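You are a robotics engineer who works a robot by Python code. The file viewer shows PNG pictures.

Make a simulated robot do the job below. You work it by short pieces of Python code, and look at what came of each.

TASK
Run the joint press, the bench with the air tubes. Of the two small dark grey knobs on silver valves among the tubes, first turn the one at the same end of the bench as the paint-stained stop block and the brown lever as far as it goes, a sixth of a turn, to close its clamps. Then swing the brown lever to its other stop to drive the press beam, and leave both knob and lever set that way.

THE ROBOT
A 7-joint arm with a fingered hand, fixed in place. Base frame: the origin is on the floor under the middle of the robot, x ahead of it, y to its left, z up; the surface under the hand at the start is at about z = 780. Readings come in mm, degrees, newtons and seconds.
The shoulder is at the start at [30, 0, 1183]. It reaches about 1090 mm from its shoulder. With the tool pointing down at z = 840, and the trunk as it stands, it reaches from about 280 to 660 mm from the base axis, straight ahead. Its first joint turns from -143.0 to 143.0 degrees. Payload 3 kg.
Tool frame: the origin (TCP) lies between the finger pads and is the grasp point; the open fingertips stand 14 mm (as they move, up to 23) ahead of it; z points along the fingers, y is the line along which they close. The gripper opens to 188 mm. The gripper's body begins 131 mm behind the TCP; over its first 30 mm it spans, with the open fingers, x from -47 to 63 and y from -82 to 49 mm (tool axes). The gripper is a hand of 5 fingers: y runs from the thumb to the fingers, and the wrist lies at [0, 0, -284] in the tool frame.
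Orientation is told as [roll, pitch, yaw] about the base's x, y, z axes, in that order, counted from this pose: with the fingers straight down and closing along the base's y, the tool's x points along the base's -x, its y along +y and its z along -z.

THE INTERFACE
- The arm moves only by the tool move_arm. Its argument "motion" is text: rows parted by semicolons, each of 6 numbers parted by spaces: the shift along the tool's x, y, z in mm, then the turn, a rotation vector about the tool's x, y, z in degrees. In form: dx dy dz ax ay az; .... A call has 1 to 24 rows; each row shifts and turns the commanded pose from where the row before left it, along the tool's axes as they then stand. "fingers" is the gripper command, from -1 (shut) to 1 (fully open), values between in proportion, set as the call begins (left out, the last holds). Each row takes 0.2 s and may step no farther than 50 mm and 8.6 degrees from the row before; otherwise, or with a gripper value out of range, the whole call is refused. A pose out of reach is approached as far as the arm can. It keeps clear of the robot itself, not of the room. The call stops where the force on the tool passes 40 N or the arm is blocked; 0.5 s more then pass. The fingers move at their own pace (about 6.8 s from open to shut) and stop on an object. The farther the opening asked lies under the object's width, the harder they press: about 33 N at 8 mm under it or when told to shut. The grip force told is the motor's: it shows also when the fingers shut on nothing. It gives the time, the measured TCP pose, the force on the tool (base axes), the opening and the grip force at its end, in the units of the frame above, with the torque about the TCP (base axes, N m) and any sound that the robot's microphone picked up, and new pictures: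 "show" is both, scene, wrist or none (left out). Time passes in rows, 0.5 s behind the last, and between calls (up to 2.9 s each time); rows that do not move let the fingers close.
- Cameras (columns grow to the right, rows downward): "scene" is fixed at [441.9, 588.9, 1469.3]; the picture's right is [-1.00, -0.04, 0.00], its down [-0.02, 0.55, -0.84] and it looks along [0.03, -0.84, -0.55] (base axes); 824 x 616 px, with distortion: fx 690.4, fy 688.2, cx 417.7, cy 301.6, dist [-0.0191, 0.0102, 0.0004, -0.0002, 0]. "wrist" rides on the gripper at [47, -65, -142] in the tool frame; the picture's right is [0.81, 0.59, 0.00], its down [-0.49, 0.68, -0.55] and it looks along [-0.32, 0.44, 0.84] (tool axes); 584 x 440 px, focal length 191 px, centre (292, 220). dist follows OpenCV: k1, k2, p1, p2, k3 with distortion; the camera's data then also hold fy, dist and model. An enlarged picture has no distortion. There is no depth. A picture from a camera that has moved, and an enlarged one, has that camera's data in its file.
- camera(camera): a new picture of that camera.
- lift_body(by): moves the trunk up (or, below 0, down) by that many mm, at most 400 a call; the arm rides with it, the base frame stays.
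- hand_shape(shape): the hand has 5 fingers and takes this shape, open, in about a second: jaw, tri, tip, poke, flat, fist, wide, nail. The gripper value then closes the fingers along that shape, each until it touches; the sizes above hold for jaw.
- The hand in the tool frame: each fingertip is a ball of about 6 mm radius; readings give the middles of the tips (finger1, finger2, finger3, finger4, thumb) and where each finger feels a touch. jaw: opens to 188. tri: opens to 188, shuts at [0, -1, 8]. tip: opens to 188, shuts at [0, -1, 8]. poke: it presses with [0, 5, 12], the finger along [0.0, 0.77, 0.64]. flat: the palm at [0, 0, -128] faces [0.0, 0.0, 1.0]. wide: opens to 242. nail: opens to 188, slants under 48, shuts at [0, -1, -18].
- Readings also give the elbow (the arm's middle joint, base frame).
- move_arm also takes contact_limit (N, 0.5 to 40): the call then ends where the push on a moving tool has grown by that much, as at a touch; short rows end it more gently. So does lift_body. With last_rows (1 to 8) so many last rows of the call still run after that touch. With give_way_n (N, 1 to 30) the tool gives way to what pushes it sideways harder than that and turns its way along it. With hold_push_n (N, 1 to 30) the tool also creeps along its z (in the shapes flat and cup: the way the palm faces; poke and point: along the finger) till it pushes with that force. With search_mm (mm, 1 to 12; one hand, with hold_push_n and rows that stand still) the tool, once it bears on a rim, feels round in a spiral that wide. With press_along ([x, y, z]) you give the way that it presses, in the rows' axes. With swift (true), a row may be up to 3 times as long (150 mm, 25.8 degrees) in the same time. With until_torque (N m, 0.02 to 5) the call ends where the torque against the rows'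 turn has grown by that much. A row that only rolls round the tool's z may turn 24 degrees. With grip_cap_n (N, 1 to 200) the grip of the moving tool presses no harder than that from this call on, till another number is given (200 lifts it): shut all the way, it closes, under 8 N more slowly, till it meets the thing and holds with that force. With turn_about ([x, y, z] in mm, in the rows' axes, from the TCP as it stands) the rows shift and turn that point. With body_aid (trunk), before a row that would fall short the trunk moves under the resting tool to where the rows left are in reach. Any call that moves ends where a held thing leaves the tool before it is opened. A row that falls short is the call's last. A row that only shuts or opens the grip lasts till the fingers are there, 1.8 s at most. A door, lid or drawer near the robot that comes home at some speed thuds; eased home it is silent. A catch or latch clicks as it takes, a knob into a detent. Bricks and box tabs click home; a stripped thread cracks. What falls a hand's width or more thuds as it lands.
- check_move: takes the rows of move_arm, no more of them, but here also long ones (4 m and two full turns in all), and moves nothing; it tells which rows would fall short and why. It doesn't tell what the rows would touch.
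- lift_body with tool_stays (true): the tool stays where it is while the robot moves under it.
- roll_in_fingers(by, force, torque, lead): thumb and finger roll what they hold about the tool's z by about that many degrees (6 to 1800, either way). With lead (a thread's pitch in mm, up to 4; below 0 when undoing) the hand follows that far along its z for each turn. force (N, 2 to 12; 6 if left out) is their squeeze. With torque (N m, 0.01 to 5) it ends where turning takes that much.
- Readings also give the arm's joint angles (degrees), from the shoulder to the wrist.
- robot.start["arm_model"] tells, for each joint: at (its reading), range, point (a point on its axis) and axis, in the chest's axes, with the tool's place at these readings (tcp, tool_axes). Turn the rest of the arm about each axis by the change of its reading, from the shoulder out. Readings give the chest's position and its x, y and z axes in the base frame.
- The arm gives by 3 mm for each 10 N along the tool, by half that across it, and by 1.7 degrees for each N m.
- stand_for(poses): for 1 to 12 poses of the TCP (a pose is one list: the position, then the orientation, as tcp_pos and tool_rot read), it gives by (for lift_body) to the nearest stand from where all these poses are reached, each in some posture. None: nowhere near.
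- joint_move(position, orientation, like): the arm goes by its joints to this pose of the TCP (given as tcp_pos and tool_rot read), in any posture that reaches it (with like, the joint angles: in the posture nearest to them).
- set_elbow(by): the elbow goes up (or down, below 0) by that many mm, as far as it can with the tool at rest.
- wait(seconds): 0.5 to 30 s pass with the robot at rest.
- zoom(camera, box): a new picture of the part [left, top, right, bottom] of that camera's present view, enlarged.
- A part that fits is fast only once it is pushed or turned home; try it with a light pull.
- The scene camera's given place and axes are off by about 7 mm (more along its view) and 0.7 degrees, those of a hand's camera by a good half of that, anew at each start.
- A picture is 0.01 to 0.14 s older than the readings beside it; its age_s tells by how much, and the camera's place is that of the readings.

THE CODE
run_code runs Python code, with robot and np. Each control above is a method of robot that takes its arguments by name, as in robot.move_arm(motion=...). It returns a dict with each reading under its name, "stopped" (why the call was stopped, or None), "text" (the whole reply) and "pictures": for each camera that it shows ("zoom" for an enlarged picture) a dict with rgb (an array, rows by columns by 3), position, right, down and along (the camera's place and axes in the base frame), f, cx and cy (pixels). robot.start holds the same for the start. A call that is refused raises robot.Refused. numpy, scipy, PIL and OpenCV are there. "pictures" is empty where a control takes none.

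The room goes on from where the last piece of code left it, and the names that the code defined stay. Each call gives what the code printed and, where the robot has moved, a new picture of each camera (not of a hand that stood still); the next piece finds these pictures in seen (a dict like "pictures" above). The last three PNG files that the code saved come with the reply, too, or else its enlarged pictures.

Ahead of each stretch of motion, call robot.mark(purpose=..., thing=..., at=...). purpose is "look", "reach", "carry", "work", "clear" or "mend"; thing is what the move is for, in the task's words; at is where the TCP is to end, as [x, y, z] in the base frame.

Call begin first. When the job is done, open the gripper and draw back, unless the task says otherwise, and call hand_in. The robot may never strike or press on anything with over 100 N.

Request:
begin()

```text
The code runs in /workdir/runs/start0.
time: 0.0
tcp_pos: [581.4, -27.9, 1127.0]
tool_rot: [-0.1, -0.1, 0.0]
ft_force: [-0.3, -0.6, 1.0]
wrist_torque: [0.02, 0.0, 0.0]
gripper_width: 188.1
grasp_force: 0.1
shape: jaw
fingertips: [[94.7, -31.0, 7.5], [58.6, 80.9, 7.6], [-60.4, 80.4, 7.7], [-95.5, -30.6, 8.1], [0.0, -100.3, 8.5]]
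joint angles: [-5.8, 16.9, 6.5, 12.9, -8.4, 25.7, -92.4]
elbow: [395.0, -19.9, 1529.0]
trunk travel left (down, up): [-291.0, 199.0]
chest position: [-0.1, -0.1, 1268.0]
chest axes: [[1.0, -0.0002, 0.0], [0.0002, 1.0, 0.0], [0.0, 0.0, 1.0]]
at 0 s; pictures: scene, wrist
```

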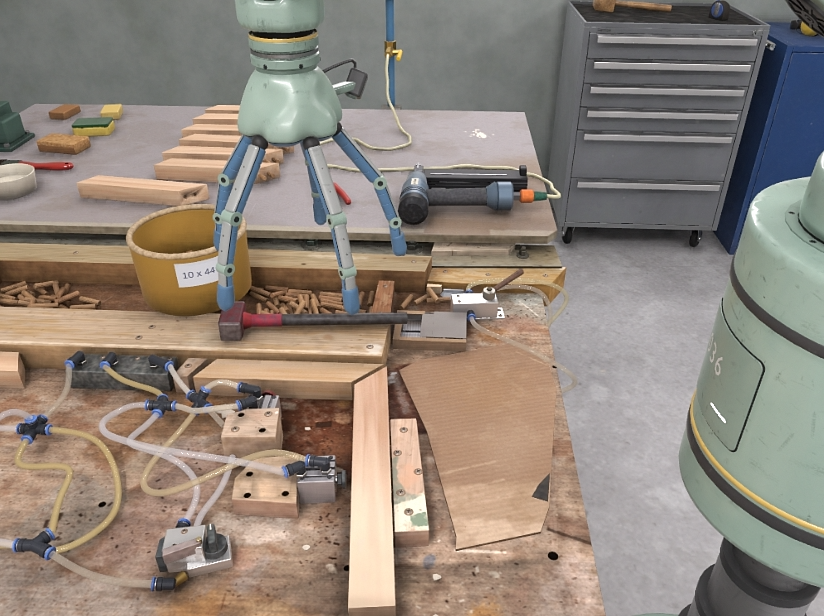

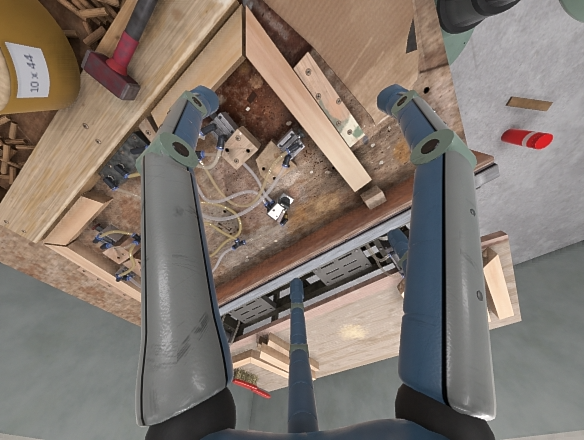

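```python
from PIL import Image
import json
print({k:v for k,v in robot.start.items() if k not in('pictures','text')})
for k,p in robot.start['pictures'].items():
    print(k,{a:b for a,b in p.items() if a!='rgb'})
z1=robot.zoom(camera='scene',box=[140,490,270,600])
z2=robot.zoom(camera='scene',box=[420,245,560,350])
z3=robot.zoom(camera='wrist',box=[240,175,320,235])
for i,z in enumerate((z1,z2,z3)):
    p=z['pictures']['zoom']
    print({a:b for a,b in p.items() if a!='rgb'},p['rgb'].shape)
    Image.fromarray(p['rgb']).save(f'z{i}.png')
```

```text
{'stopped': None, 'time': 0.0, 'tcp_pos': [581.4, -27.9, 1127.0], 'tool_rot': [-0.1, -0.1, 0.0], 'ft_force': [-0.3, -0.6, 1.0], 'wrist_torque': [0.02, 0.0, 0.0], 'gripper_width': 188.1, 'grasp_force': 0.1, 'shape': 'jaw', 'fingertips': [[94.7, -31.0, 7.5], [58.6, 80.9, 7.6], [-60.4, 80.4, 7.7], [-95.5, -30.6, 8.1], [0.0, -100.3, 8.5]], 'joint angles': [-5.8, 16.9, 6.5, 12.9, -8.4, 25.7, -92.4], 'elbow': [395.0, -19.9, 1529.0], 'trunk travel left (down, up)': [-291.0, 199.0], 'chest position': [-0.1, -0.1, 1268.0], 'chest axes': [[1.0, -0.0002, 0.0], [0.0002, 1.0, 0.0], [0.0, 0.0, 1.0]], 'arm_model': {'at': [-5.84, 16.9, 6.49, 12.9, -8.38, 25.7, -92.37], 'range': [[-141.0, 141.0], [-24.0, 37.0], [-36.0, 36.0], [-17.0, 37.0], [-164.0, 164.0], [-39.0, 39.0], [-172.0, 172.0]], 'point': [[30.0, 0.0, -85.0], [81.1, 5.2, 108.4], [174.8, 7.9, 184.9], [395.1, -19.5, 261.4], [454.1, -22.0, 247.9], [582.6, -27.3, 142.9], [582.6, -27.3, 82.9]], 'axis': [[0.0, 0.0, -1.0], [-0.3052, 2.9844, 0.0], [1.2602, 0.1289, -1.5476], [0.2947, 3.9484, 0.5687], [0.9739, -0.0405, -0.2233], [0.1248, 2.9974, 0.0001], [0.0001, 0.0, -1.0]], 'slides': [False, False, False, False, False, False, False], 'tcp': [582.6, -27.3, -141.0], 'tool_axes': [[-1.0, 0.0003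, -0.0001], [0.0003, 1.0, 0.0], [0.0001, 0.0, -1.0]]}}
scene {'position': array([ 441.9,  588.9, 1469.3]), 'right': array([-0.9992, -0.04  ,  0.    ]), 'down': array([-0.0219,  0.5476, -0.8365]), 'along': array([ 0.0335, -0.8358, -0.548 ]), 'f': 690.4, 'cx': 417.7, 'cy': 301.6, 'fy': 688.2, 'dist': array([-0.0191,  0.0102,  0.0004, -0.0002,  0.    ]), 'model': 'radial', 'age_s': 0.063}
wrist {'position': array([ 534.5,  -92.1, 1267.3]), 'right': array([-0.8081,  0.589 , -0.002 ]), 'down': array([0.4924, 0.6773, 0.5467]), 'along': array([ 0.3232,  0.4408, -0.8374]), 'f': 191.3, 'cx': 292.0, 'cy': 220.0, 'age_s': 0.024}
{'position': array([ 441.9,  588.9, 1469.3]), 'right': array([-0.9992, -0.04  ,  0.    ]), 'down': array([-0.0219,  0.5476, -0.8365]), 'along': array([ 0.0335, -0.8358, -0.548 ]), 'f': 3799.9, 'cx': 1586.8, 'cy': -1042.0, 'age_s': 0.063} (613, 824, 3)
{'position': array([ 441.9,  588.9, 1469.3]), 'right': array([-0.9992, -0.04  ,  0.    ]), 'down': array([-0.0219,  0.5476, -0.8365]), 'along': array([ 0.0335, -0.8358, -0.548 ]), 'f': 4015.8, 'cx': -9.2, 'cy': 330.5, 'age_s': 0.063} (613, 824, 3)
{'position': array([ 534.5,  -92.1, 1267.3]), 'right': array([-0.8081,  0.589 , -0.002 ]), 'down': array([0.4924, 0.6773, 0.5467]), 'along': array([ 0.3232,  0.4408, -0.8374]), 'f': 1396.2, 'cx': 379.6, 'cy': 329.5, 'age_s': 0.024} (440, 584, 3)
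at 0 s; pictures: z0.png, z1.png, z2.png
```

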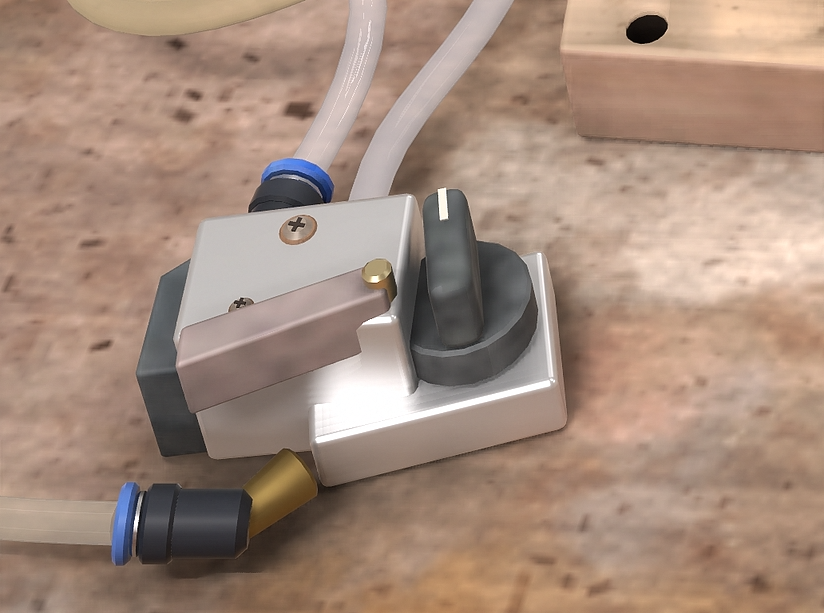

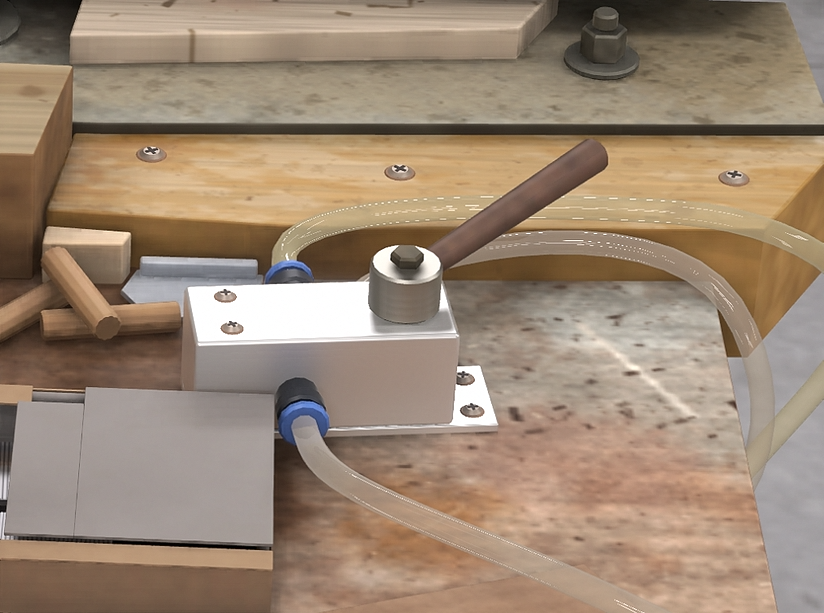

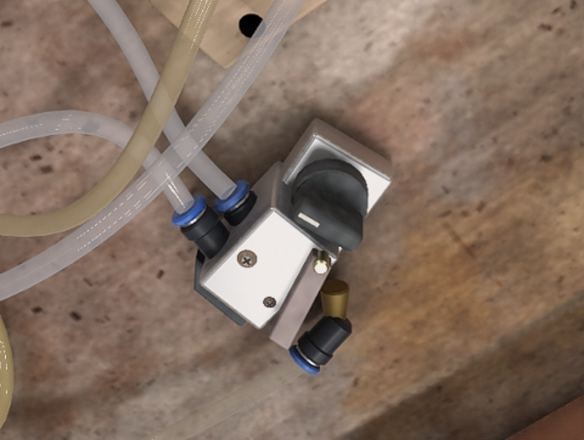

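```python
import cv2
from scipy.spatial.transform import Rotation as Rot
np.set_printoptions(precision=2,suppress=True)
def ray(p,u,v):
    if 'dist' in p and p.get('dist') is not None:
        K=np.array([[p['f'],0,p['cx']],[0,p.get('fy',p['f']),p['cy']],[0,0,1]])
        x,y=cv2.undistortPoints(np.array([[[u,v]]],float),K,np.array(p['dist']))[0,0]
    else:
        x=(u-p['cx'])/p['f'];y=(v-p['cy'])/p['f']
    d=np.array(p['right'])*x+np.array(p['down'])*y+np.array(p['along'])
    return np.array(p['position'],float),d/np.linalg.norm(d)
def tri(*rs):
    A=np.zeros((3,3));b=np.zeros(3)
    for o,d in rs:
        M=np.eye(3)-np.outer(d,d);A+=M;b+=M@o
    X=np.linalg.solve(A,b)
    return X,[round(float(np.linalg.norm(np.cross(X-o,d))),1) for o,d in rs]
def onz(r,z):
    o,d=r;return o+d*(z-o[2])/d[2]
def proj(p,X):
    d=np.array(X)-p['position'];z=d@p['along']
    return np.array([p['cx']+p['f']*(d@p['right'])/z,p['cy']+p['f']*(d@p['down'])/z])
S1=z1['pictures']['zoom'];S2=z2['pictures']['zoom'];W1=z3['pictures']['zoom']
for n,a,b in [('screw',(297,226),(247,259)),('screw2',(241,303),(269,302)),('brass',(377,269),(321,267)),('mark',(443,203),(309,219)),('hole',(647,29),(251,25)),('corner',(553,380),(389,181)),('corner2',(543,254),(313,134))]:
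    print(n,tri(ray(S1,*a),ray(W1,*b)))
def zoom(cam,box,name=None):
    p=robot.zoom(camera=cam,box=box)['pictures']['zoom']
    if name: Image.fromarray(p['rgb']).save(name)
    return p
Wa=zoom('wrist',[60,130,260,300],'a.png')
Sa=zoom('scene',[0,330,420,616],'b.png')
Sb=zoom('scene',[340,200,620,410],'c.png')
```

```text
screw (array([727.72,  88.47, 822.  ]), [0.1, 0.1])
screw2 (array([732.74, 107.74, 822.33]), [0.1, 0.1])
brass (array([704.9 , 103.93, 829.44]), [0.1, 0.1])
mark (array([696.89,  86.26, 827.95]), [0.2, 0.2])
hole (array([673.57,  22.49, 808.31]), [0.2, 0.2])
corner (array([674.22, 104.07, 795.97]), [0.0, 0.0])
corner2 (array([685.57,  72.25, 794.65]), [0.4, 0.4])
at 0 s; pictures: a.png, b.png, c.png
```

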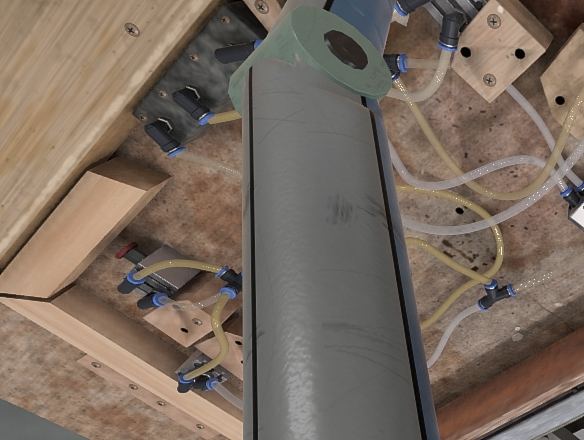

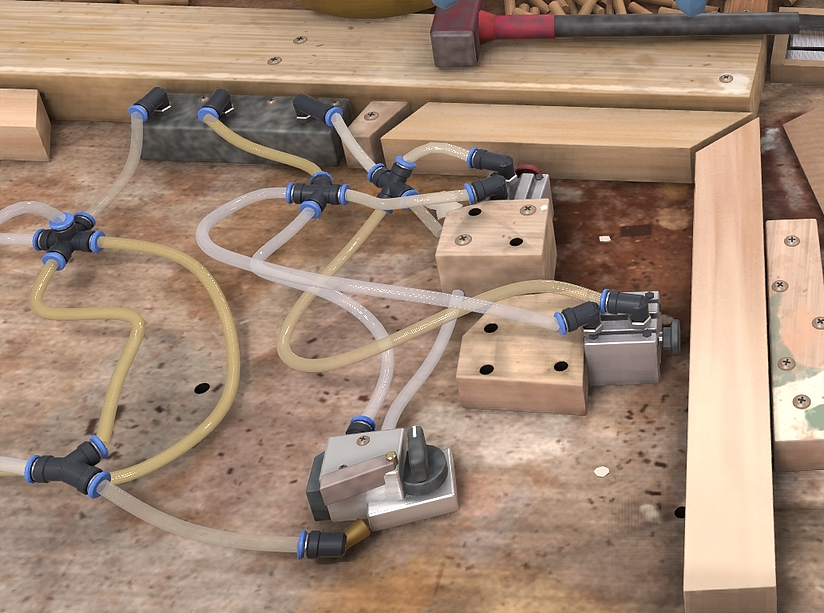

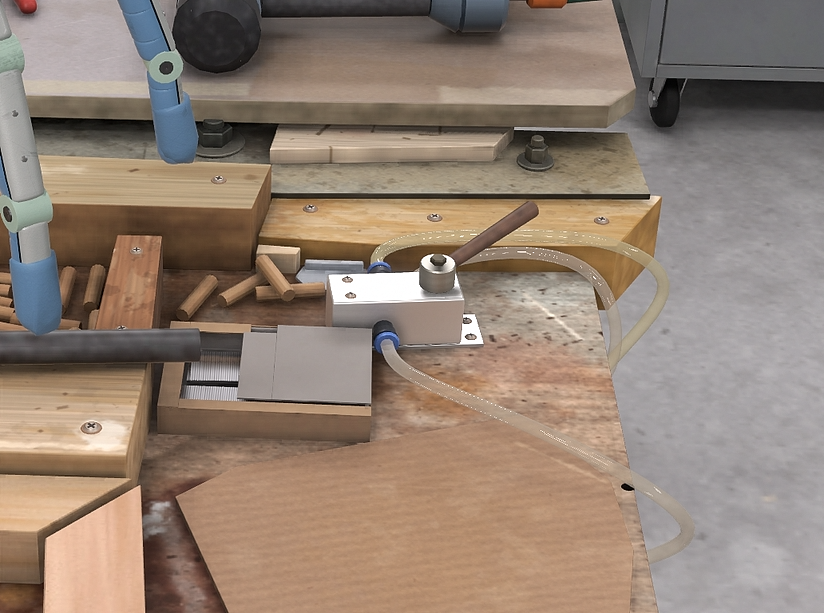

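```python
Wk=zoom('wrist',[268,188,300,212],'a.png')
Sk=zoom('scene',[188,518,244,570],'b.png')
Sl=zoom('scene',[470,262,534,310],'c.png')
print(Wk['rgb'].shape,Sk['rgb'].shape,Sl['rgb'].shape)
```

```text
(440, 584, 3) (613, 824, 3) (613, 824, 3)
at 0 s; pictures: a.png, b.png, c.png
```

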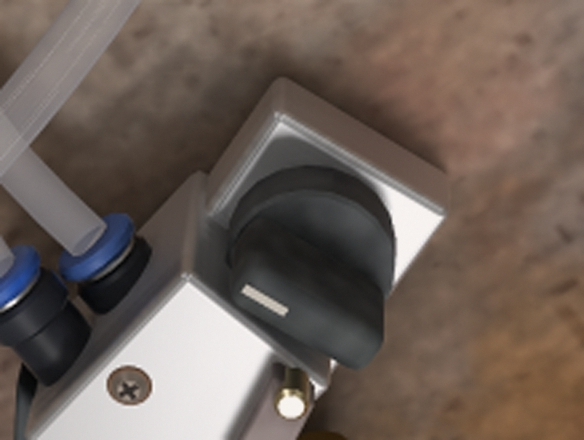

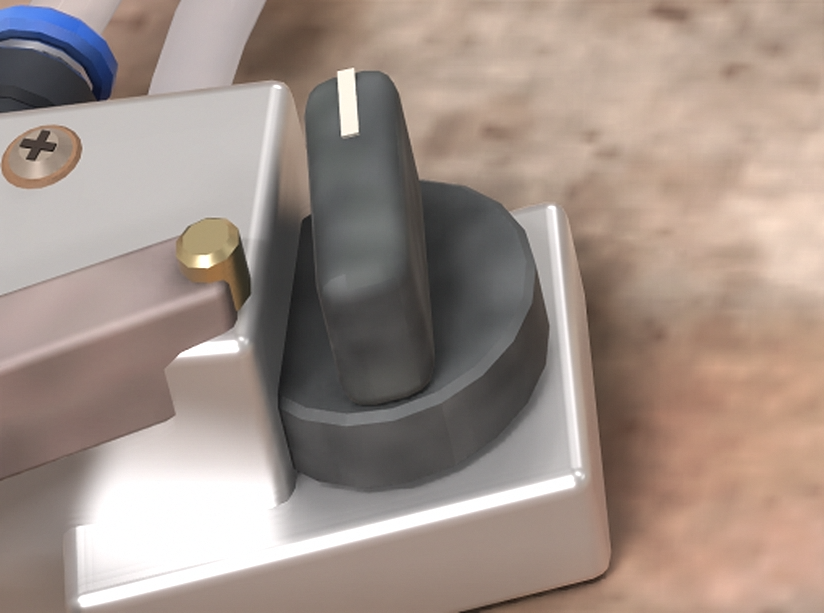

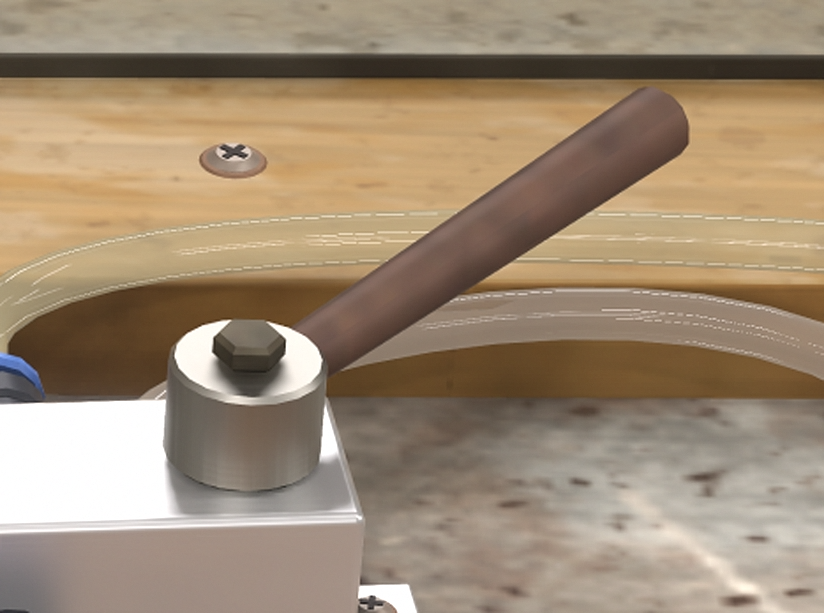

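```python
for n,a,b in [('mark out',(346,70),(243,290)),('mark in',(349,135),(287,312)),('blk corner far',(279,88),(188,277)),('blk corner near',(243,345),(322,384)),('brass',(207,240),(291,404)),('base c1',(579,477),(442,212)),('base c2',(553,208),(279,116)),('screw',(38,147),(129,389))]:
    print(n,tri(ray(Sk,*a),ray(Wk,*b)))
print('bar top, scene')
for uv in [(308,100),(395,85),(322,285),(412,275),(365,290),(350,72)]:
    print(uv,onz(ray(Sk,*uv),827))
print('disc top, scene')
for z in (803,805,807):
  pts=np.array([onz(ray(Sk,*uv),z) for uv in [(282,405),(335,418),(390,415),(445,398),(495,358),(528,305),(530,255),(505,210),(460,185),(425,181)]])
  A=np.c_[2*pts[:,:2],np.ones(len(pts))];s=np.linalg.lstsq(A,(pts[:,:2]**2).sum(1),rcond=None)[0]
  print(z,s[:2],np.sqrt(s[2]+s[0]**2+s[1]**2))
  pts=np.array([onz(ray(Wk,*uv),z) for uv in [(232,245),(250,214),(280,198),(315,193),(350,203),(380,228),(393,262)]])
  A=np.c_[2*pts[:,:2],np.ones(len(pts))];s=np.linalg.lstsq(A,(pts[:,:2]**2).sum(1),rcond=None)[0]
  print(z,'w',s[:2],np.sqrt(s[2]+s[0]**2+s[1]**2))
print('bar wrist')
for uv in [(232,295),(360,365),(380,340),(240,270)]:
    print(uv,onz(ray(Wk,*uv),827))
print('lever')
for n,uv,z in [('plate corner',(497,431),780),('plate far',(481,366),782),('body bottom',(453,423),782)]:
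    print(n,onz(ray(S2,*uv),z))
for z in (810,815,820,825,830,835,840):
    print(z,onz(ray(S2,457,335),z),onz(ray(Sl,247,360),z),onz(ray(Sl,668,112),z))
```

```text
mark out (array([698.43,  82.82, 828.21]), [0.2, 0.2])
mark in (array([695.56,  90.38, 828.08]), [0.2, 0.2])
blk corner far (array([707.49,  78.82, 820.06]), [0.1, 0.1])
blk corner near (array([702.06, 108.28, 819.79]), [0.0, 0.0])
brass (array([705.03, 103.99, 829.51]), [0.1, 0.1])
base c1 (array([674.17, 104.06, 795.52]), [0.3, 0.3])
base c2 (array([685.46,  73.11, 795.66]), [0.0, 0.0])
screw (array([727.78,  88.69, 822.63]), [0.1, 0.1])
bar top, scene
(308, 100) [701.35  85.58 827.  ]
(395, 85) [693.41  83.49 827.  ]
(322, 285) [693.7  106.67 827.  ]
(412, 275) [685.48 105.21 827.  ]
(365, 290) [689.45 107.07 827.  ]
(350, 72) [698.24  82.13 827.  ]
disc top, scene
803 [696.24  90.02] 13.990350455533445
803 w [695.96  96.18] 14.088147603168034
805 [695.48  91.52] 13.948356307375587
805 w [695.26  95.36] 14.027462065352033
807 [694.72  93.02] 13.9063621592506
807 w [694.57  94.55] 13.966776527539105
bar wrist
(232, 295) [701.13  83.01 827.  ]
(360, 365) [692.09 105.85 827.  ]
(380, 340) [686.59 103.99 827.  ]
(240, 270) [697.24  80.14 827.  ]
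lever
plate corner [ 329.23 -413.23  780.  ]
plate far [ 332.18 -445.45  782.  ]
body bottom [ 342.54 -414.05  782.  ]
810 [ 342.79 -419.78  810.  ] [ 356.12 -459.18  810.  ] [ 291.12 -530.08  810.  ]
815 [ 343.54 -412.13  815.  ] [ 356.77 -451.23  815.  ] [ 292.27 -521.6   815.  ]
820 [ 344.29 -404.48  820.  ] [ 357.42 -443.29  820.  ] [ 293.41 -513.11  820.  ]
825 [ 345.04 -396.83  825.  ] [ 358.07 -435.34  825.  ] [ 294.55 -504.63  825.  ]
830 [ 345.79 -389.18  830.  ] [ 358.72 -427.39  830.  ] [ 295.7  -496.14  830.  ]
835 [ 346.54 -381.53  835.  ] [ 359.37 -419.44  835.  ] [ 296.84 -487.65  835.  ]
840 [ 347.3  -373.88  840.  ] [ 360.02 -411.49  840.  ] [ 297.98 -479.17  840.  ]
at 0 s; pictures: none, as the robot has not moved
```

```python
for yaws in ([-129,-69,-9],[-39,21,81],[-99,-159,141]):
    r=robot.stand_for(poses=[[694,94,z,0,0,y] for y in yaws for z in (830,900)])
    print(yaws,r['text'])
r=robot.stand_for(poses=[[310,-490,830,0,0,-45],[290,-440,830,0,0,-90],[310,-390,830,0,0,-135],[310,-490,930,0,0,-45]])
print(r['text'])
r=robot.stand_for(poses=[[694,94,828,0,0,-69],[310,-490,830,0,0,45],[290,-440,830,0,0,0],[310,-390,830,0,0,-45],[310,-490,930,0,0,45]])
print(r['text'])
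F1=zoom('scene',[310,230,420,320],'a.png')
F2=zoom('wrist',[0,0,292,220],'b.png')
F3=zoom('wrist',[180,180,300,300],'c.png')
```

```text
[-129, -69, -9] by: None
[-39, 21, 81] by: None
[-99, -159, 141] by: None
by: 0.0
by: None
at 0 s; pictures: scene, wrist, a.png, b.png, c.png
```

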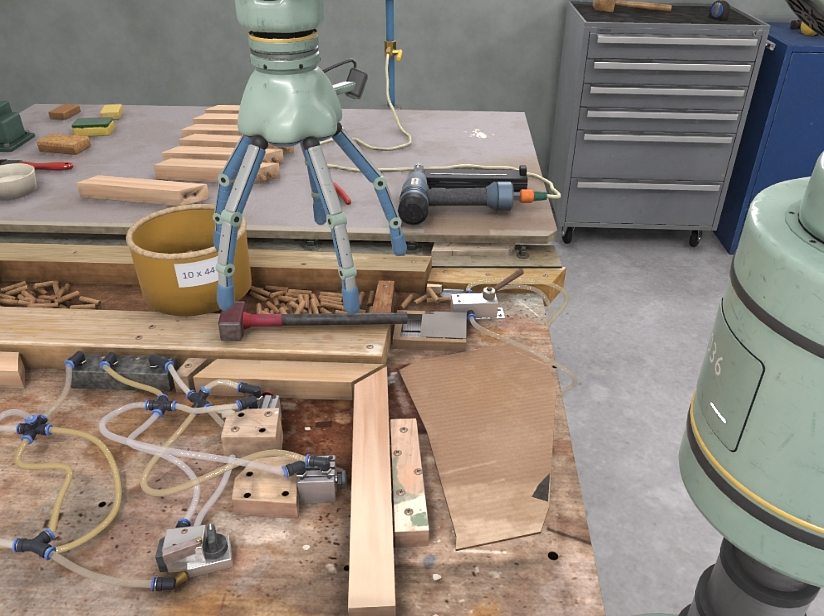

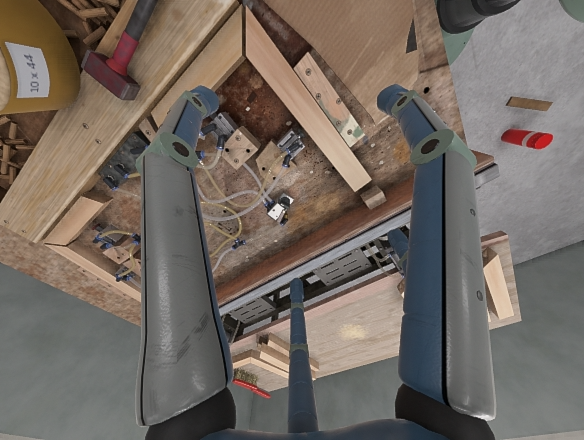

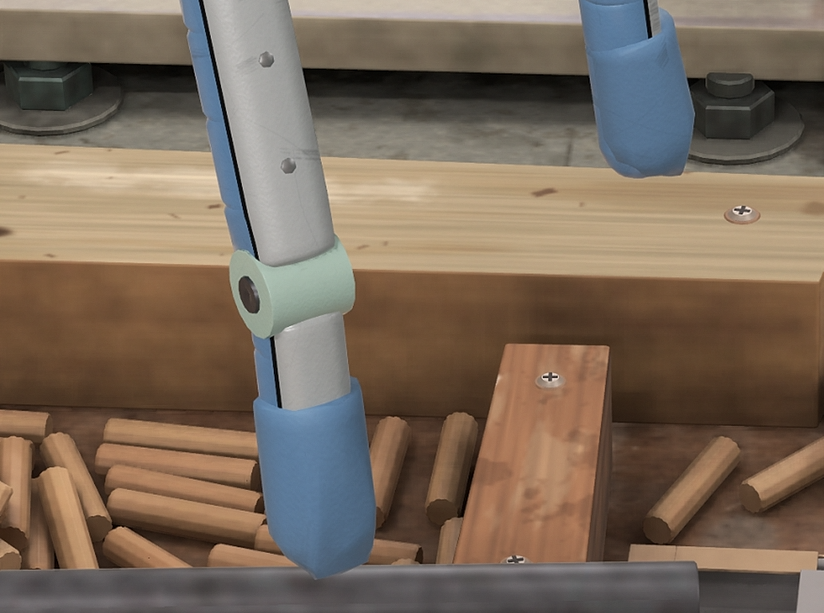

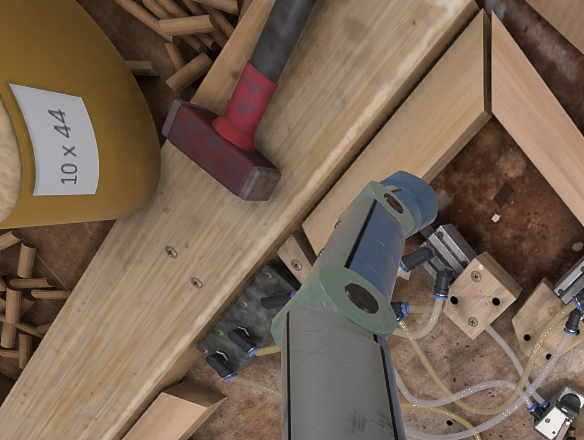

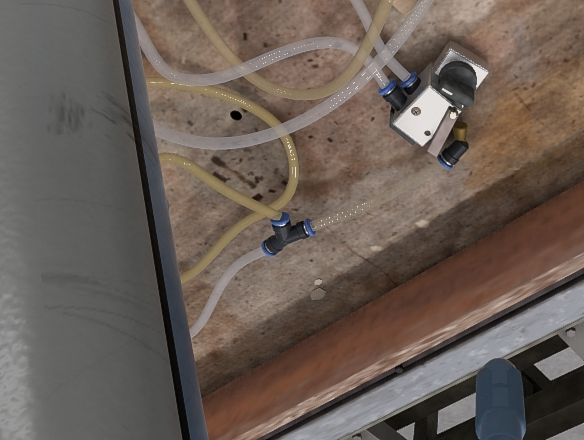

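```python
R0=np.diag([-1.,1,-1])
def rpy2R(a): return Rot.from_euler('xyz',a,degrees=True).as_matrix()@R0
def R2rpy(R): return Rot.from_matrix(R@R0.T).as_euler('xyz',degrees=True)
def Rz(a): return Rot.from_euler('z',a,degrees=True).as_matrix()
def lean(t,az):  # fingers lean by t toward azimuth az
    ax=np.array([np.sin(np.radians(az)),-np.cos(np.radians(az)),0])
    return Rot.from_rotvec(ax*np.radians(t)).as_matrix()
print(lean(10,0)@R0[:,2])
for t in (2,4,6,8,10,12,15,20):
    out=[]
    for zs in ((832,),(832,880),(832,930)):
        r=robot.stand_for(poses=[[694,94,z,*map(float,R2rpy(lean(t,8)@Rz(y)@R0))] for y in (-129,-69,-9) for z in zs])
        out.append(r['text'])
    for azs in ((38,8,-22),(68,8,-52)):
        r=robot.stand_for(poses=[[694,94,832,*map(float,R2rpy(lean(t,a)@Rz(-69)@R0))] for a in azs])
        out.append(r['text'])
    print(t,out)
```

```text
[ 0.17  0.   -0.98]
2 ['by: None', 'by: None', 'by: None', 'by: None', 'by: None']
4 ['by: -100.0', 'by: -100.0', 'by: -100.0', 'by: -100.0', 'by: None']
6 ['by: -100.0', 'by: -100.0', 'by: -100.0', 'by: -100.0', 'by: None']
8 ['by: 0.0', 'by: 0.0', 'by: 0.0', 'by: 0.0', 'by: -100.0']
10 ['by: 0.0', 'by: 0.0', 'by: 0.0', 'by: 0.0', 'by: -100.0']
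12 ['by: 0.0', 'by: 0.0', 'by: 0.0', 'by: 0.0', 'by: -100.0']
15 ['by: 0.0', 'by: 0.0', 'by: 0.0', 'by: 0.0', 'by: -100.0']
20 ['by: 0.0', 'by: 0.0', 'by: 0.0', 'by: 0.0', 'by: 0.0']
at 0 s; pictures: scene, wrist
```

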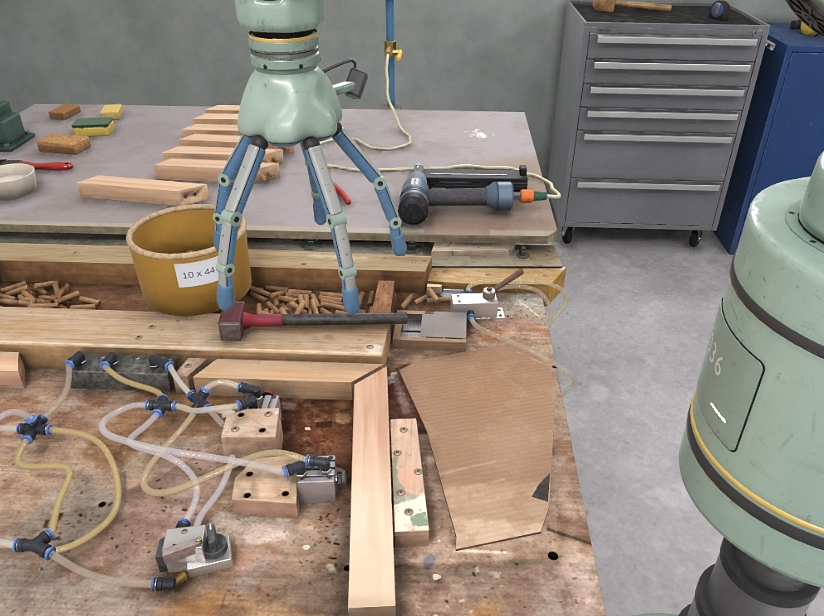

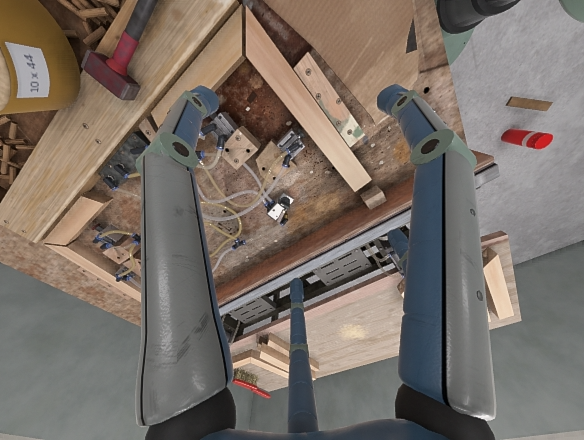

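```python
robot.mark(purpose='reach',thing='dark grey knob on the silver valve',at=[692,94,870])
r=robot.hand_shape(shape='tip');print(r['text'])
r=robot.lift_body(by=-110);print(r['text'])
last=r
```

```text
time: 0.9
tcp_pos: [581.4, -27.8, 1127.1]
tool_rot: [-0.1, -0.1, 0.0]
ft_force: [0.6, -0.3, 0.0]
wrist_torque: [0.0, 0.05, 0.02]
gripper_width: 188.1
grasp_force: 0.1
shape: tip
fingertips: [[137.8, -45.3, -17.1], [58.6, 80.9, 7.6], [-60.4, 80.4, 7.7], [-137.8, -44.7, -18.2], [0.0, -100.3, 8.5]]
joint angles: [-5.8, 16.9, 6.5, 12.9, -8.4, 25.7, -92.4]
elbow: [395.0, -19.9, 1529.0]
trunk travel left (down, up): [-291.0, 199.0]
chest position: [-0.1, -0.1, 1268.0]
chest axes: [[1.0, 0.0, 0.0], [0.0, 1.0, 0.0], [0.0, 0.0, 1.0]]
time: 3.2
tcp_pos: [582.4, -27.5, 1016.3]
tool_rot: [-0.2, 0.0, 0.0]
ft_force: [-0.3, -0.3, -0.1]
wrist_torque: [-0.01, -0.03, -0.02]
gripper_width: 187.8
grasp_force: 0.0
shape: tip
fingertips: [[138.5, -45.2, -19.1], [58.6, 80.9, 7.6], [-60.4, 80.4, 7.7], [-138.6, -45.0, -18.9], [0.0, -100.3, 8.5]]
joint angles: [12.2, 17.0, -7.1, 12.8, 9.0, 25.7, -93.1]
elbow: [395.6, -13.8, 1421.2]
trunk travel left (down, up): [-181.0, 309.0]
chest position: [0.2, -0.3, 1159.4]
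chest axes: [[1.0, -0.0001, -0.0001], [0.0001, 1.0, -0.0001], [0.0001, 0.0001, 1.0]]
at 3 s; pictures: scene, wrist
```

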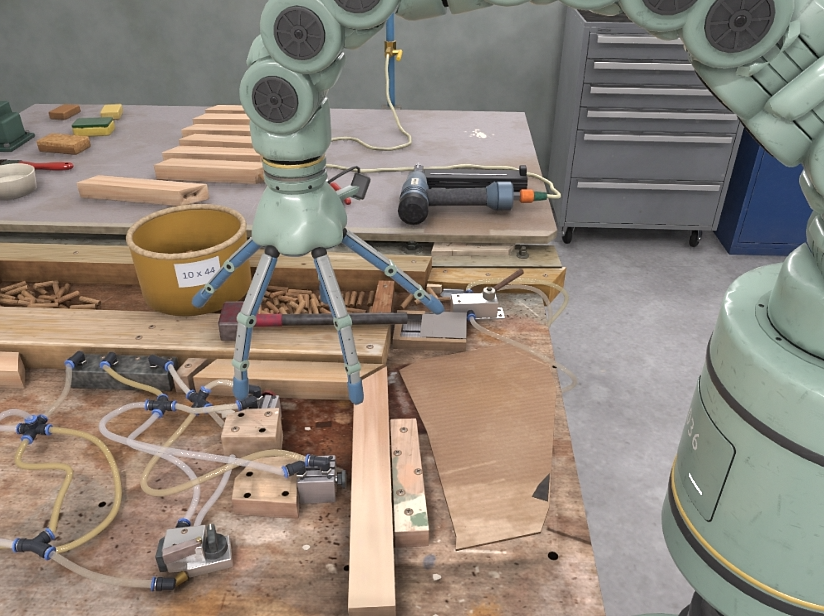

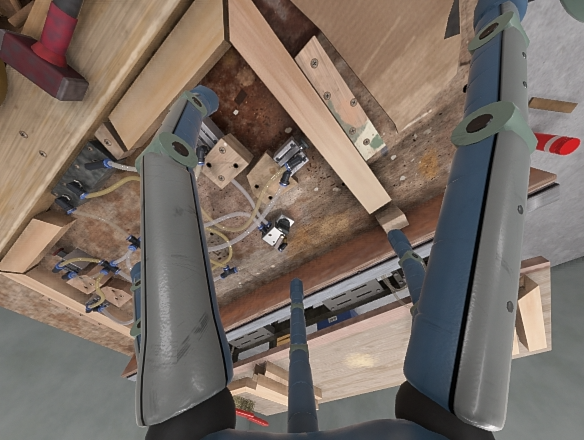

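```python
W2=zoom('wrist',[196,120,330,220],'a.png')
S3=zoom('scene',[200,380,370,520],'b.png')
W3=zoom('wrist',[250,210,310,255],'c.png')
```

```text
at 3 s; pictures: a.png, b.png, c.png
```

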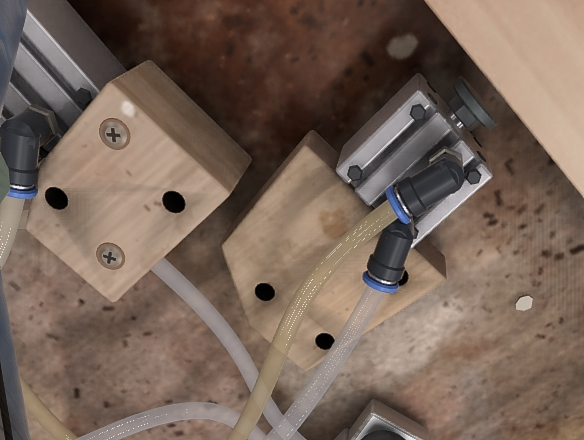

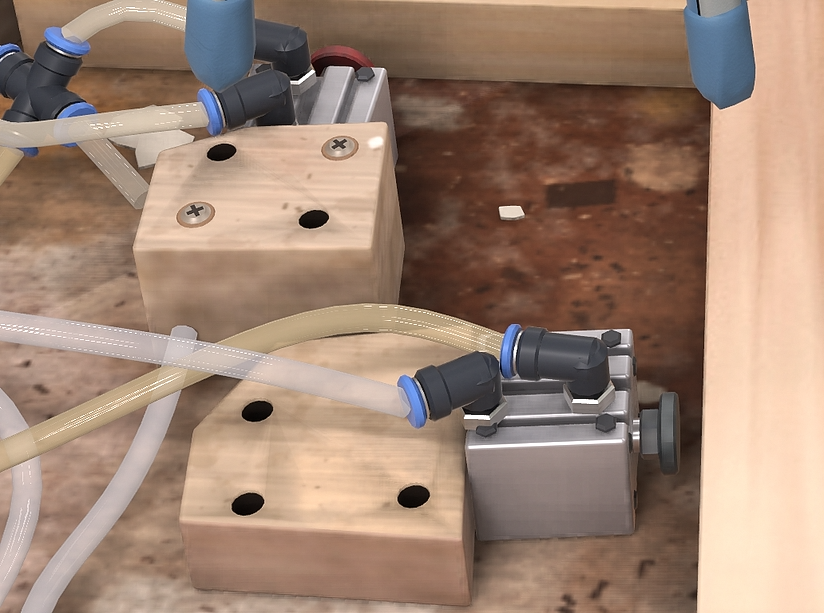

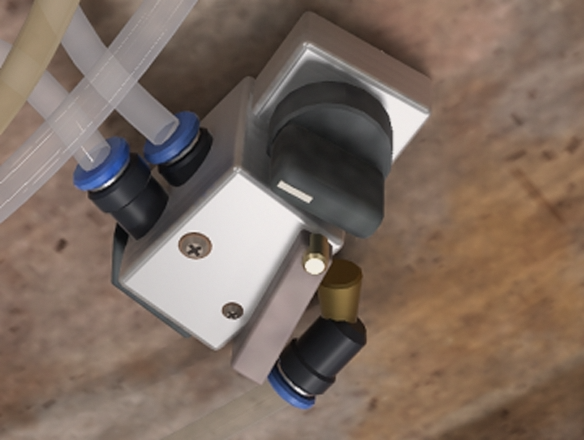

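```python
for n,a,b in [('elbow1',(590,345),(452,176)),('ring1',(511,350),(398,205)),('ring2',(411,400),(382,283)),('elbow2',(482,362),(400,235)),('blk screw',(339,146),(114,133)),('blk screw2',(195,212),(109,257)),('bolt',(611,337),(418,111)),('hole',(248,503),(324,341))]:
    print(n,tri(ray(S3,*a),ray(W2,*b)))
for b in [(360,235),(335,260),(310,290),(290,330)]:
    best=min([(tri(ray(S3,u,np.interp(u,[200,260,320,370,430,490],[365,341,323,317,325,347])),ray(W2,*b))) for u in range(200,491,5)],key=lambda t:t[1][0])
    print('tube',best)
for n,a,b,c in [('mark out',(346,70),(243,290),(279,184)),('mark in',(349,135),(287,312),(311,200)),('blk corner far',(279,88),(188,277),(236,168)),('brass',(207,240),(291,404),(314,265)),('base c1',(579,477),(442,212),(428,113)),('base c2',(553,208),(279,116),(307,44)),('screw',(38,147),(129,389),(194,248))]:
    print(n,tri(ray(Sk,*a),ray(W3,*c)),tri(ray(Wk,*b),ray(W3,*c)))
```

```text
elbow1 (array([578.53, -12.26, 838.81]), [1.2, 1.2])
ring1 (array([602.38, -14.25, 833.72]), [0.8, 0.8])
ring2 (array([626.66,   7.43, 835.57]), [0.7, 0.7])
elbow2 (array([608.34,  -5.18, 838.06]), [1.1, 1.1])
blk screw (array([672.07, -98.86, 832.1 ]), [0.3, 0.3])
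blk screw2 (array([708.68, -66.3 , 834.2 ]), [0.7, 0.7])
bolt (array([577.55, -35.48, 818.07]), [1.1, 1.1])
hole (array([673.01,  22.56, 808.68]), [0.2, 0.2])
tube (array([619.97, -14.89, 839.49]), [0.3, 0.3])
tube (array([632.54, -13.88, 844.38]), [0.1, 0.1])
tube (array([647.33, -10.85, 847.82]), [0.2, 0.2])
tube (array([664.89,  -2.62, 849.31]), [0.0, 0.0])
mark out (array([697.73,  83.04, 828.2 ]), [0.5, 0.5]) (array([700.13,  85.25, 823.14]), [0.6, 0.6])
mark in (array([694.99,  90.63, 828.12]), [0.7, 0.7]) (array([696.26,  92.08, 824.69]), [0.5, 0.5])
blk corner far (array([707.12,  78.59, 819.48]), [0.5, 0.5]) (array([710.53,  82.11, 811.93]), [0.2, 0.2])
brass (array([704.47, 104.33, 829.72]), [0.5, 0.5]) (array([705.15, 104.98, 827.94]), [0.5, 0.5])
base c1 (array([673.36, 104.51, 795.86]), [1.0, 1.0]) (array([673.84, 105.26, 793.44]), [0.7, 0.7])
base c2 (array([684.72,  73.19, 795.45]), [0.8, 0.8]) (array([687.78,  76.53, 786.98]), [0.6, 0.6])
screw (array([727.25,  88.79, 822.45]), [0.5, 0.5]) (array([729.82,  91.11, 817.43]), [0.4, 0.4])
at 3 s; pictures: none, as the robot has not moved
```

```python
robot.mark(purpose='reach',thing='dark grey knob on the silver valve',at=[670,82,860])
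r=robot.hand_shape(shape='poke');print(r['text'])
last=r
```

```text
time: 4.8
tcp_pos: [581.8, -27.3, 1016.4]
tool_rot: [0.0, 0.0, -0.1]
ft_force: [0.5, -0.3, 0.4]
wrist_torque: [0.01, -0.03, -0.01]
gripper_width: 0.0
grasp_force: 0.1
shape: poke
fingertips: [[13.9, -5.2, -50.2], [7.0, 10.8, -48.8], [-8.3, 10.3, -49.1], [-14.4, -4.9, -49.1], [-0.4, 6.0, 7.7]]
joint angles: [12.1, 16.9, -6.9, 12.9, 8.9, 25.6, -93.3]
elbow: [396.9, -18.5, 1422.0]
trunk travel left (down, up): [-183.0, 307.0]
chest position: [0.1, -0.4, 1159.3]
chest axes: [[1.0, 0.0, 0.0], [0.0, 1.0, 0.0], [0.0, 0.0, 1.0]]
at 5 s; pictures: scene, wrist
```

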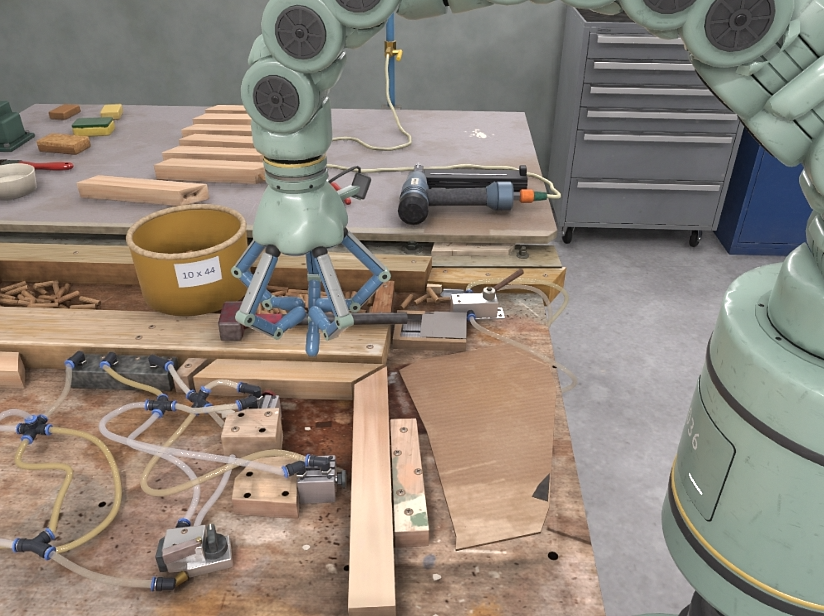

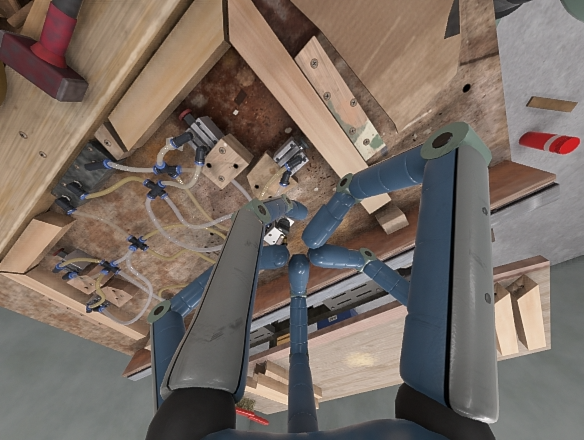

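```python
def tip(r): return np.array(r['tcp_pos'])+rpy2R(r['tool_rot'])@np.array(r['fingertips'][4])
def draw(p,pts,name,rad=None):
    im=np.ascontiguousarray(p['rgb'].copy())
    for i,X in enumerate(pts):
        u=proj(p,X);z=(np.array(X)-p['position'])@p['along']
        cv2.circle(im,(int(u[0]),int(u[1])),2,(255,0,0),-1)
        if rad and rad[i]: cv2.circle(im,(int(u[0]),int(u[1])),int(rad[i]*p['f']/z),(255,255,0),1)
    Image.fromarray(im).save(name)
T=tip(last);print(T)
A=zoom('scene',[283,315,343,360]);draw(A,[T],'a.png',[6])
B=zoom('wrist',[255,180,335,240]);draw(B,[T],'b.png',[6])
C=zoom('wrist',[40,220,240,370],'c.png')
```

```text
[ 582.21  -21.3  1008.7 ]
at 5 s; pictures: a.png, b.png, c.png
```

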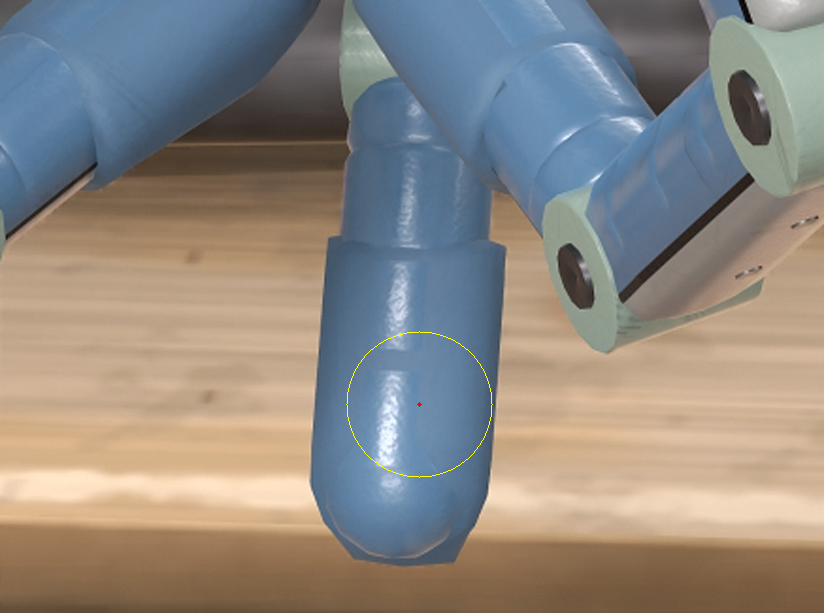

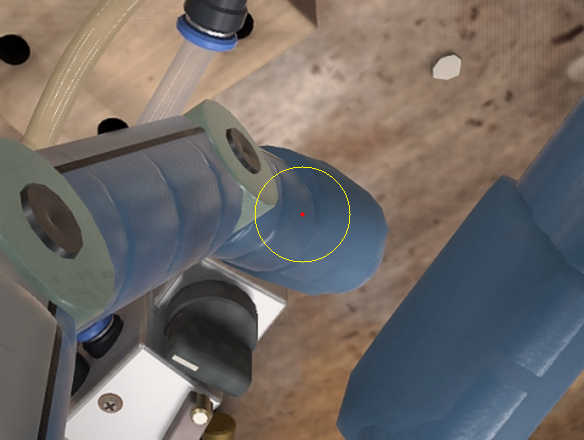

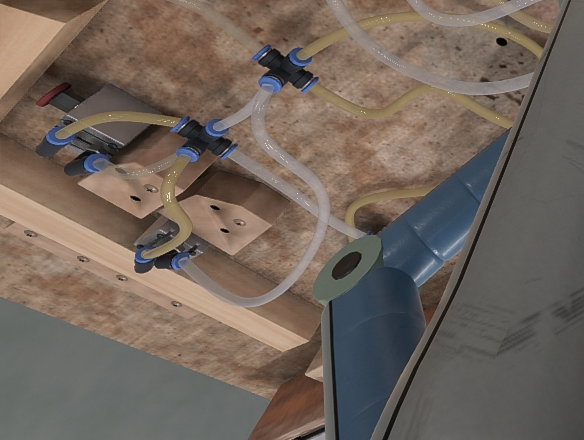

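```python
from scipy.spatial.transform import Slerp
def rows_from(p0,Ra,poses):
    out=[];p=np.array(p0,float);R=Ra
    for q,Q in poses:
        d=R.T@(np.array(q)-p);a=Rot.from_matrix(R.T@Q).as_rotvec(degrees=True)
        out.append(' '.join(f'{v:.3f}' for v in (*d,*a)));p=np.array(q);R=Q
    return '; '.join(out)
def bez(P,s):
    P=[np.array(p,float) for p in P]
    while len(P)>1: P=[(1-s)*a+s*b for a,b in zip(P[:-1],P[1:])]
    return P[0]
def path(p0,Ra,ctrl,Rb,n):
    sl=Slerp([0,1],Rot.from_matrix([Ra,Rb]));out=[]
    for i in range(1,n+1):
        t=i/n;s=t*t*(3-2*t)
        out.append((bez([p0,*ctrl],s),sl(s).as_matrix()))
    return out
def az(a): return np.array([np.cos(np.radians(a)),np.sin(np.radians(a)),0])
TIP=np.array([-0.4,6.0,7.7])
K=np.array([694.0,94.2,0])
Rk=lean(7,8)@Rz(-69)@R0
Tt=K+26*az(201)+8.5*az(-69)+[0,0,850]
pt=Tt-Rk@TIP
p0=np.array(last['tcp_pos']);Ra=rpy2R(last['tool_rot'])
P=path(p0,Ra,[pt+[-10,-10,90],pt],Rk,15)
m=rows_from(p0,Ra,P)
c=robot.check_move(motion=m);print(c['text'])
for a in (30,60,-30,-60):
    e=1 if a>0 else -1
    R_=lean(7,8)@Rz(-69+a*0.6)@R0
    q=K+11*az(201+a)+e*8.5*az(-69+a)+[0,0,824]-R_@TIP
    print(a,robot.check_move(motion=rows_from(p0,Ra,[(pt,Rk),(q,R_)]))['text'])
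```

```text
every row is in reach
fingertips at the last pose, as now bent (base frame): [[651.0, 85.0, 906.0], [668.0, 84.0, 907.0], [673.0, 71.0, 906.0], [661.0, 59.0, 906.0], [672.0, 77.0, 851.0]]
30 every row is in reach
fingertips at the last pose, as now bent (base frame): [[670.0, 84.0, 880.0], [686.0, 88.0, 881.0], [695.0, 77.0, 881.0], [688.0, 62.0, 881.0], [693.0, 80.0, 825.0]]
60 every row is in reach
fingertips at the last pose, as now bent (base frame): [[677.0, 80.0, 880.0], [691.0, 89.0, 880.0], [702.0, 81.0, 881.0], [700.0, 65.0, 881.0], [700.0, 82.0, 825.0]]
-30 every row is in reach
fingertips at the last pose, as now bent (base frame): [[666.0, 117.0, 881.0], [682.0, 111.0, 881.0], [683.0, 97.0, 880.0], [668.0, 89.0, 879.0], [684.0, 105.0, 825.0]]
-60 every row is in reach
fingertips at the last pose, as now bent (base frame): [[678.0, 124.0, 881.0], [690.0, 113.0, 882.0], [687.0, 100.0, 880.0], [671.0, 97.0, 879.0], [691.0, 109.0, 825.0]]
at 5 s; pictures: scene, wrist
```

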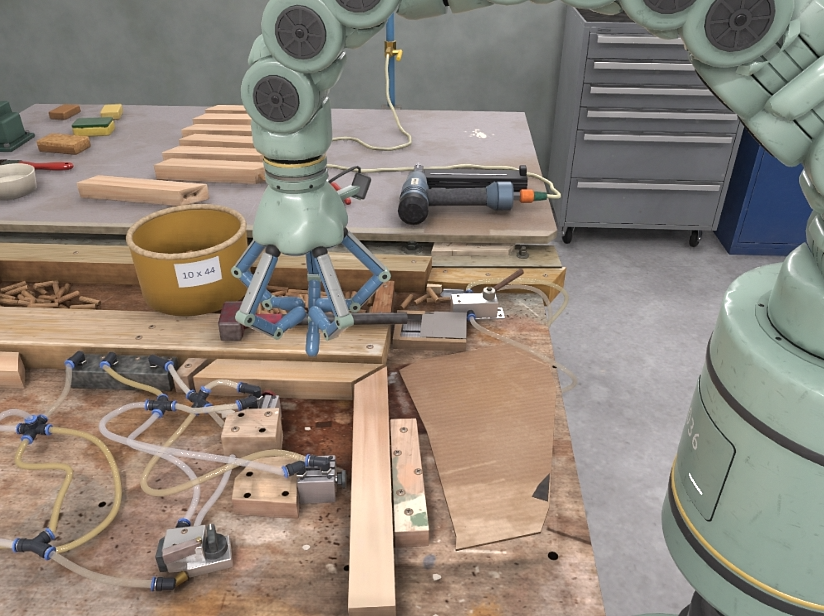

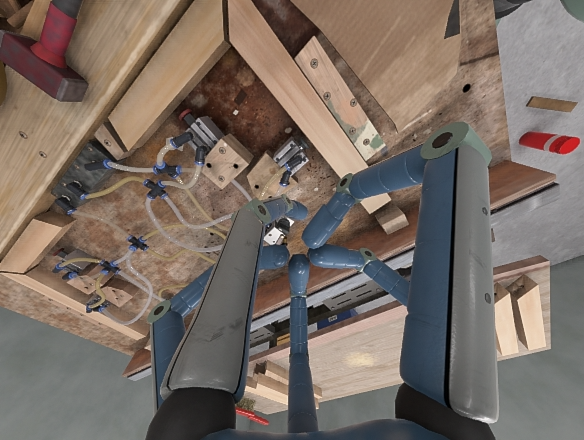

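```python
robot.mark(purpose='reach',thing='dark grey knob on the silver valve',at=[float(v) for v in pt])
last=robot.move_arm(motion=m);print(last['text'])
cmd=(pt,Rk)
T=tip(last);print(T,Tt)
A=zoom('scene',[170,495,280,577]);Image.fromarray(A['rgb']).save('a0.png');draw(A,[T],'a.png',[6])
B=zoom('wrist',[240,170,380,275]);draw(B,[T,[698.43,82.82,828.2],[695.56,90.38,828.1],[705,104,829.5],[674.17,104.06,795.5]],'b.png',[6,0,0,0,0])
```

```text
time: 8.2
tcp_pos: [668.7, 74.2, 857.5]
tool_rot: [6.7, -1.6, -68.8]
ft_force: [0.7, 0.7, 0.7]
wrist_torque: [0.0, -0.01, -0.01]
gripper_width: 0.0
grasp_force: 0.1
shape: poke
fingertips: [[14.5, -5.2, -51.1], [8.7, 13.2, -50.0], [-8.8, 12.5, -51.4], [-15.5, -5.8, -50.8], [0.5, -0.3, 8.1]]
joint angles: [1.2, 25.5, -5.7, 9.0, 2.7, 20.1, -12.4]
elbow: [455.5, 43.4, 1277.4]
joints allow a turn about the tool's z of: [200.0, -170.0]
trunk travel left (down, up): [-183.0, 307.0]
chest position: [0.3, -0.4, 1159.3]
chest axes: [[1.0, 0.0, -0.0001], [0.0, 1.0, 0.0], [0.0001, 0.0, 1.0]]
[669.2   74.69 849.41] [672.77  76.95 850.  ]
at 8 s; pictures: scene, wrist, a0.png, a.png, b.png
```

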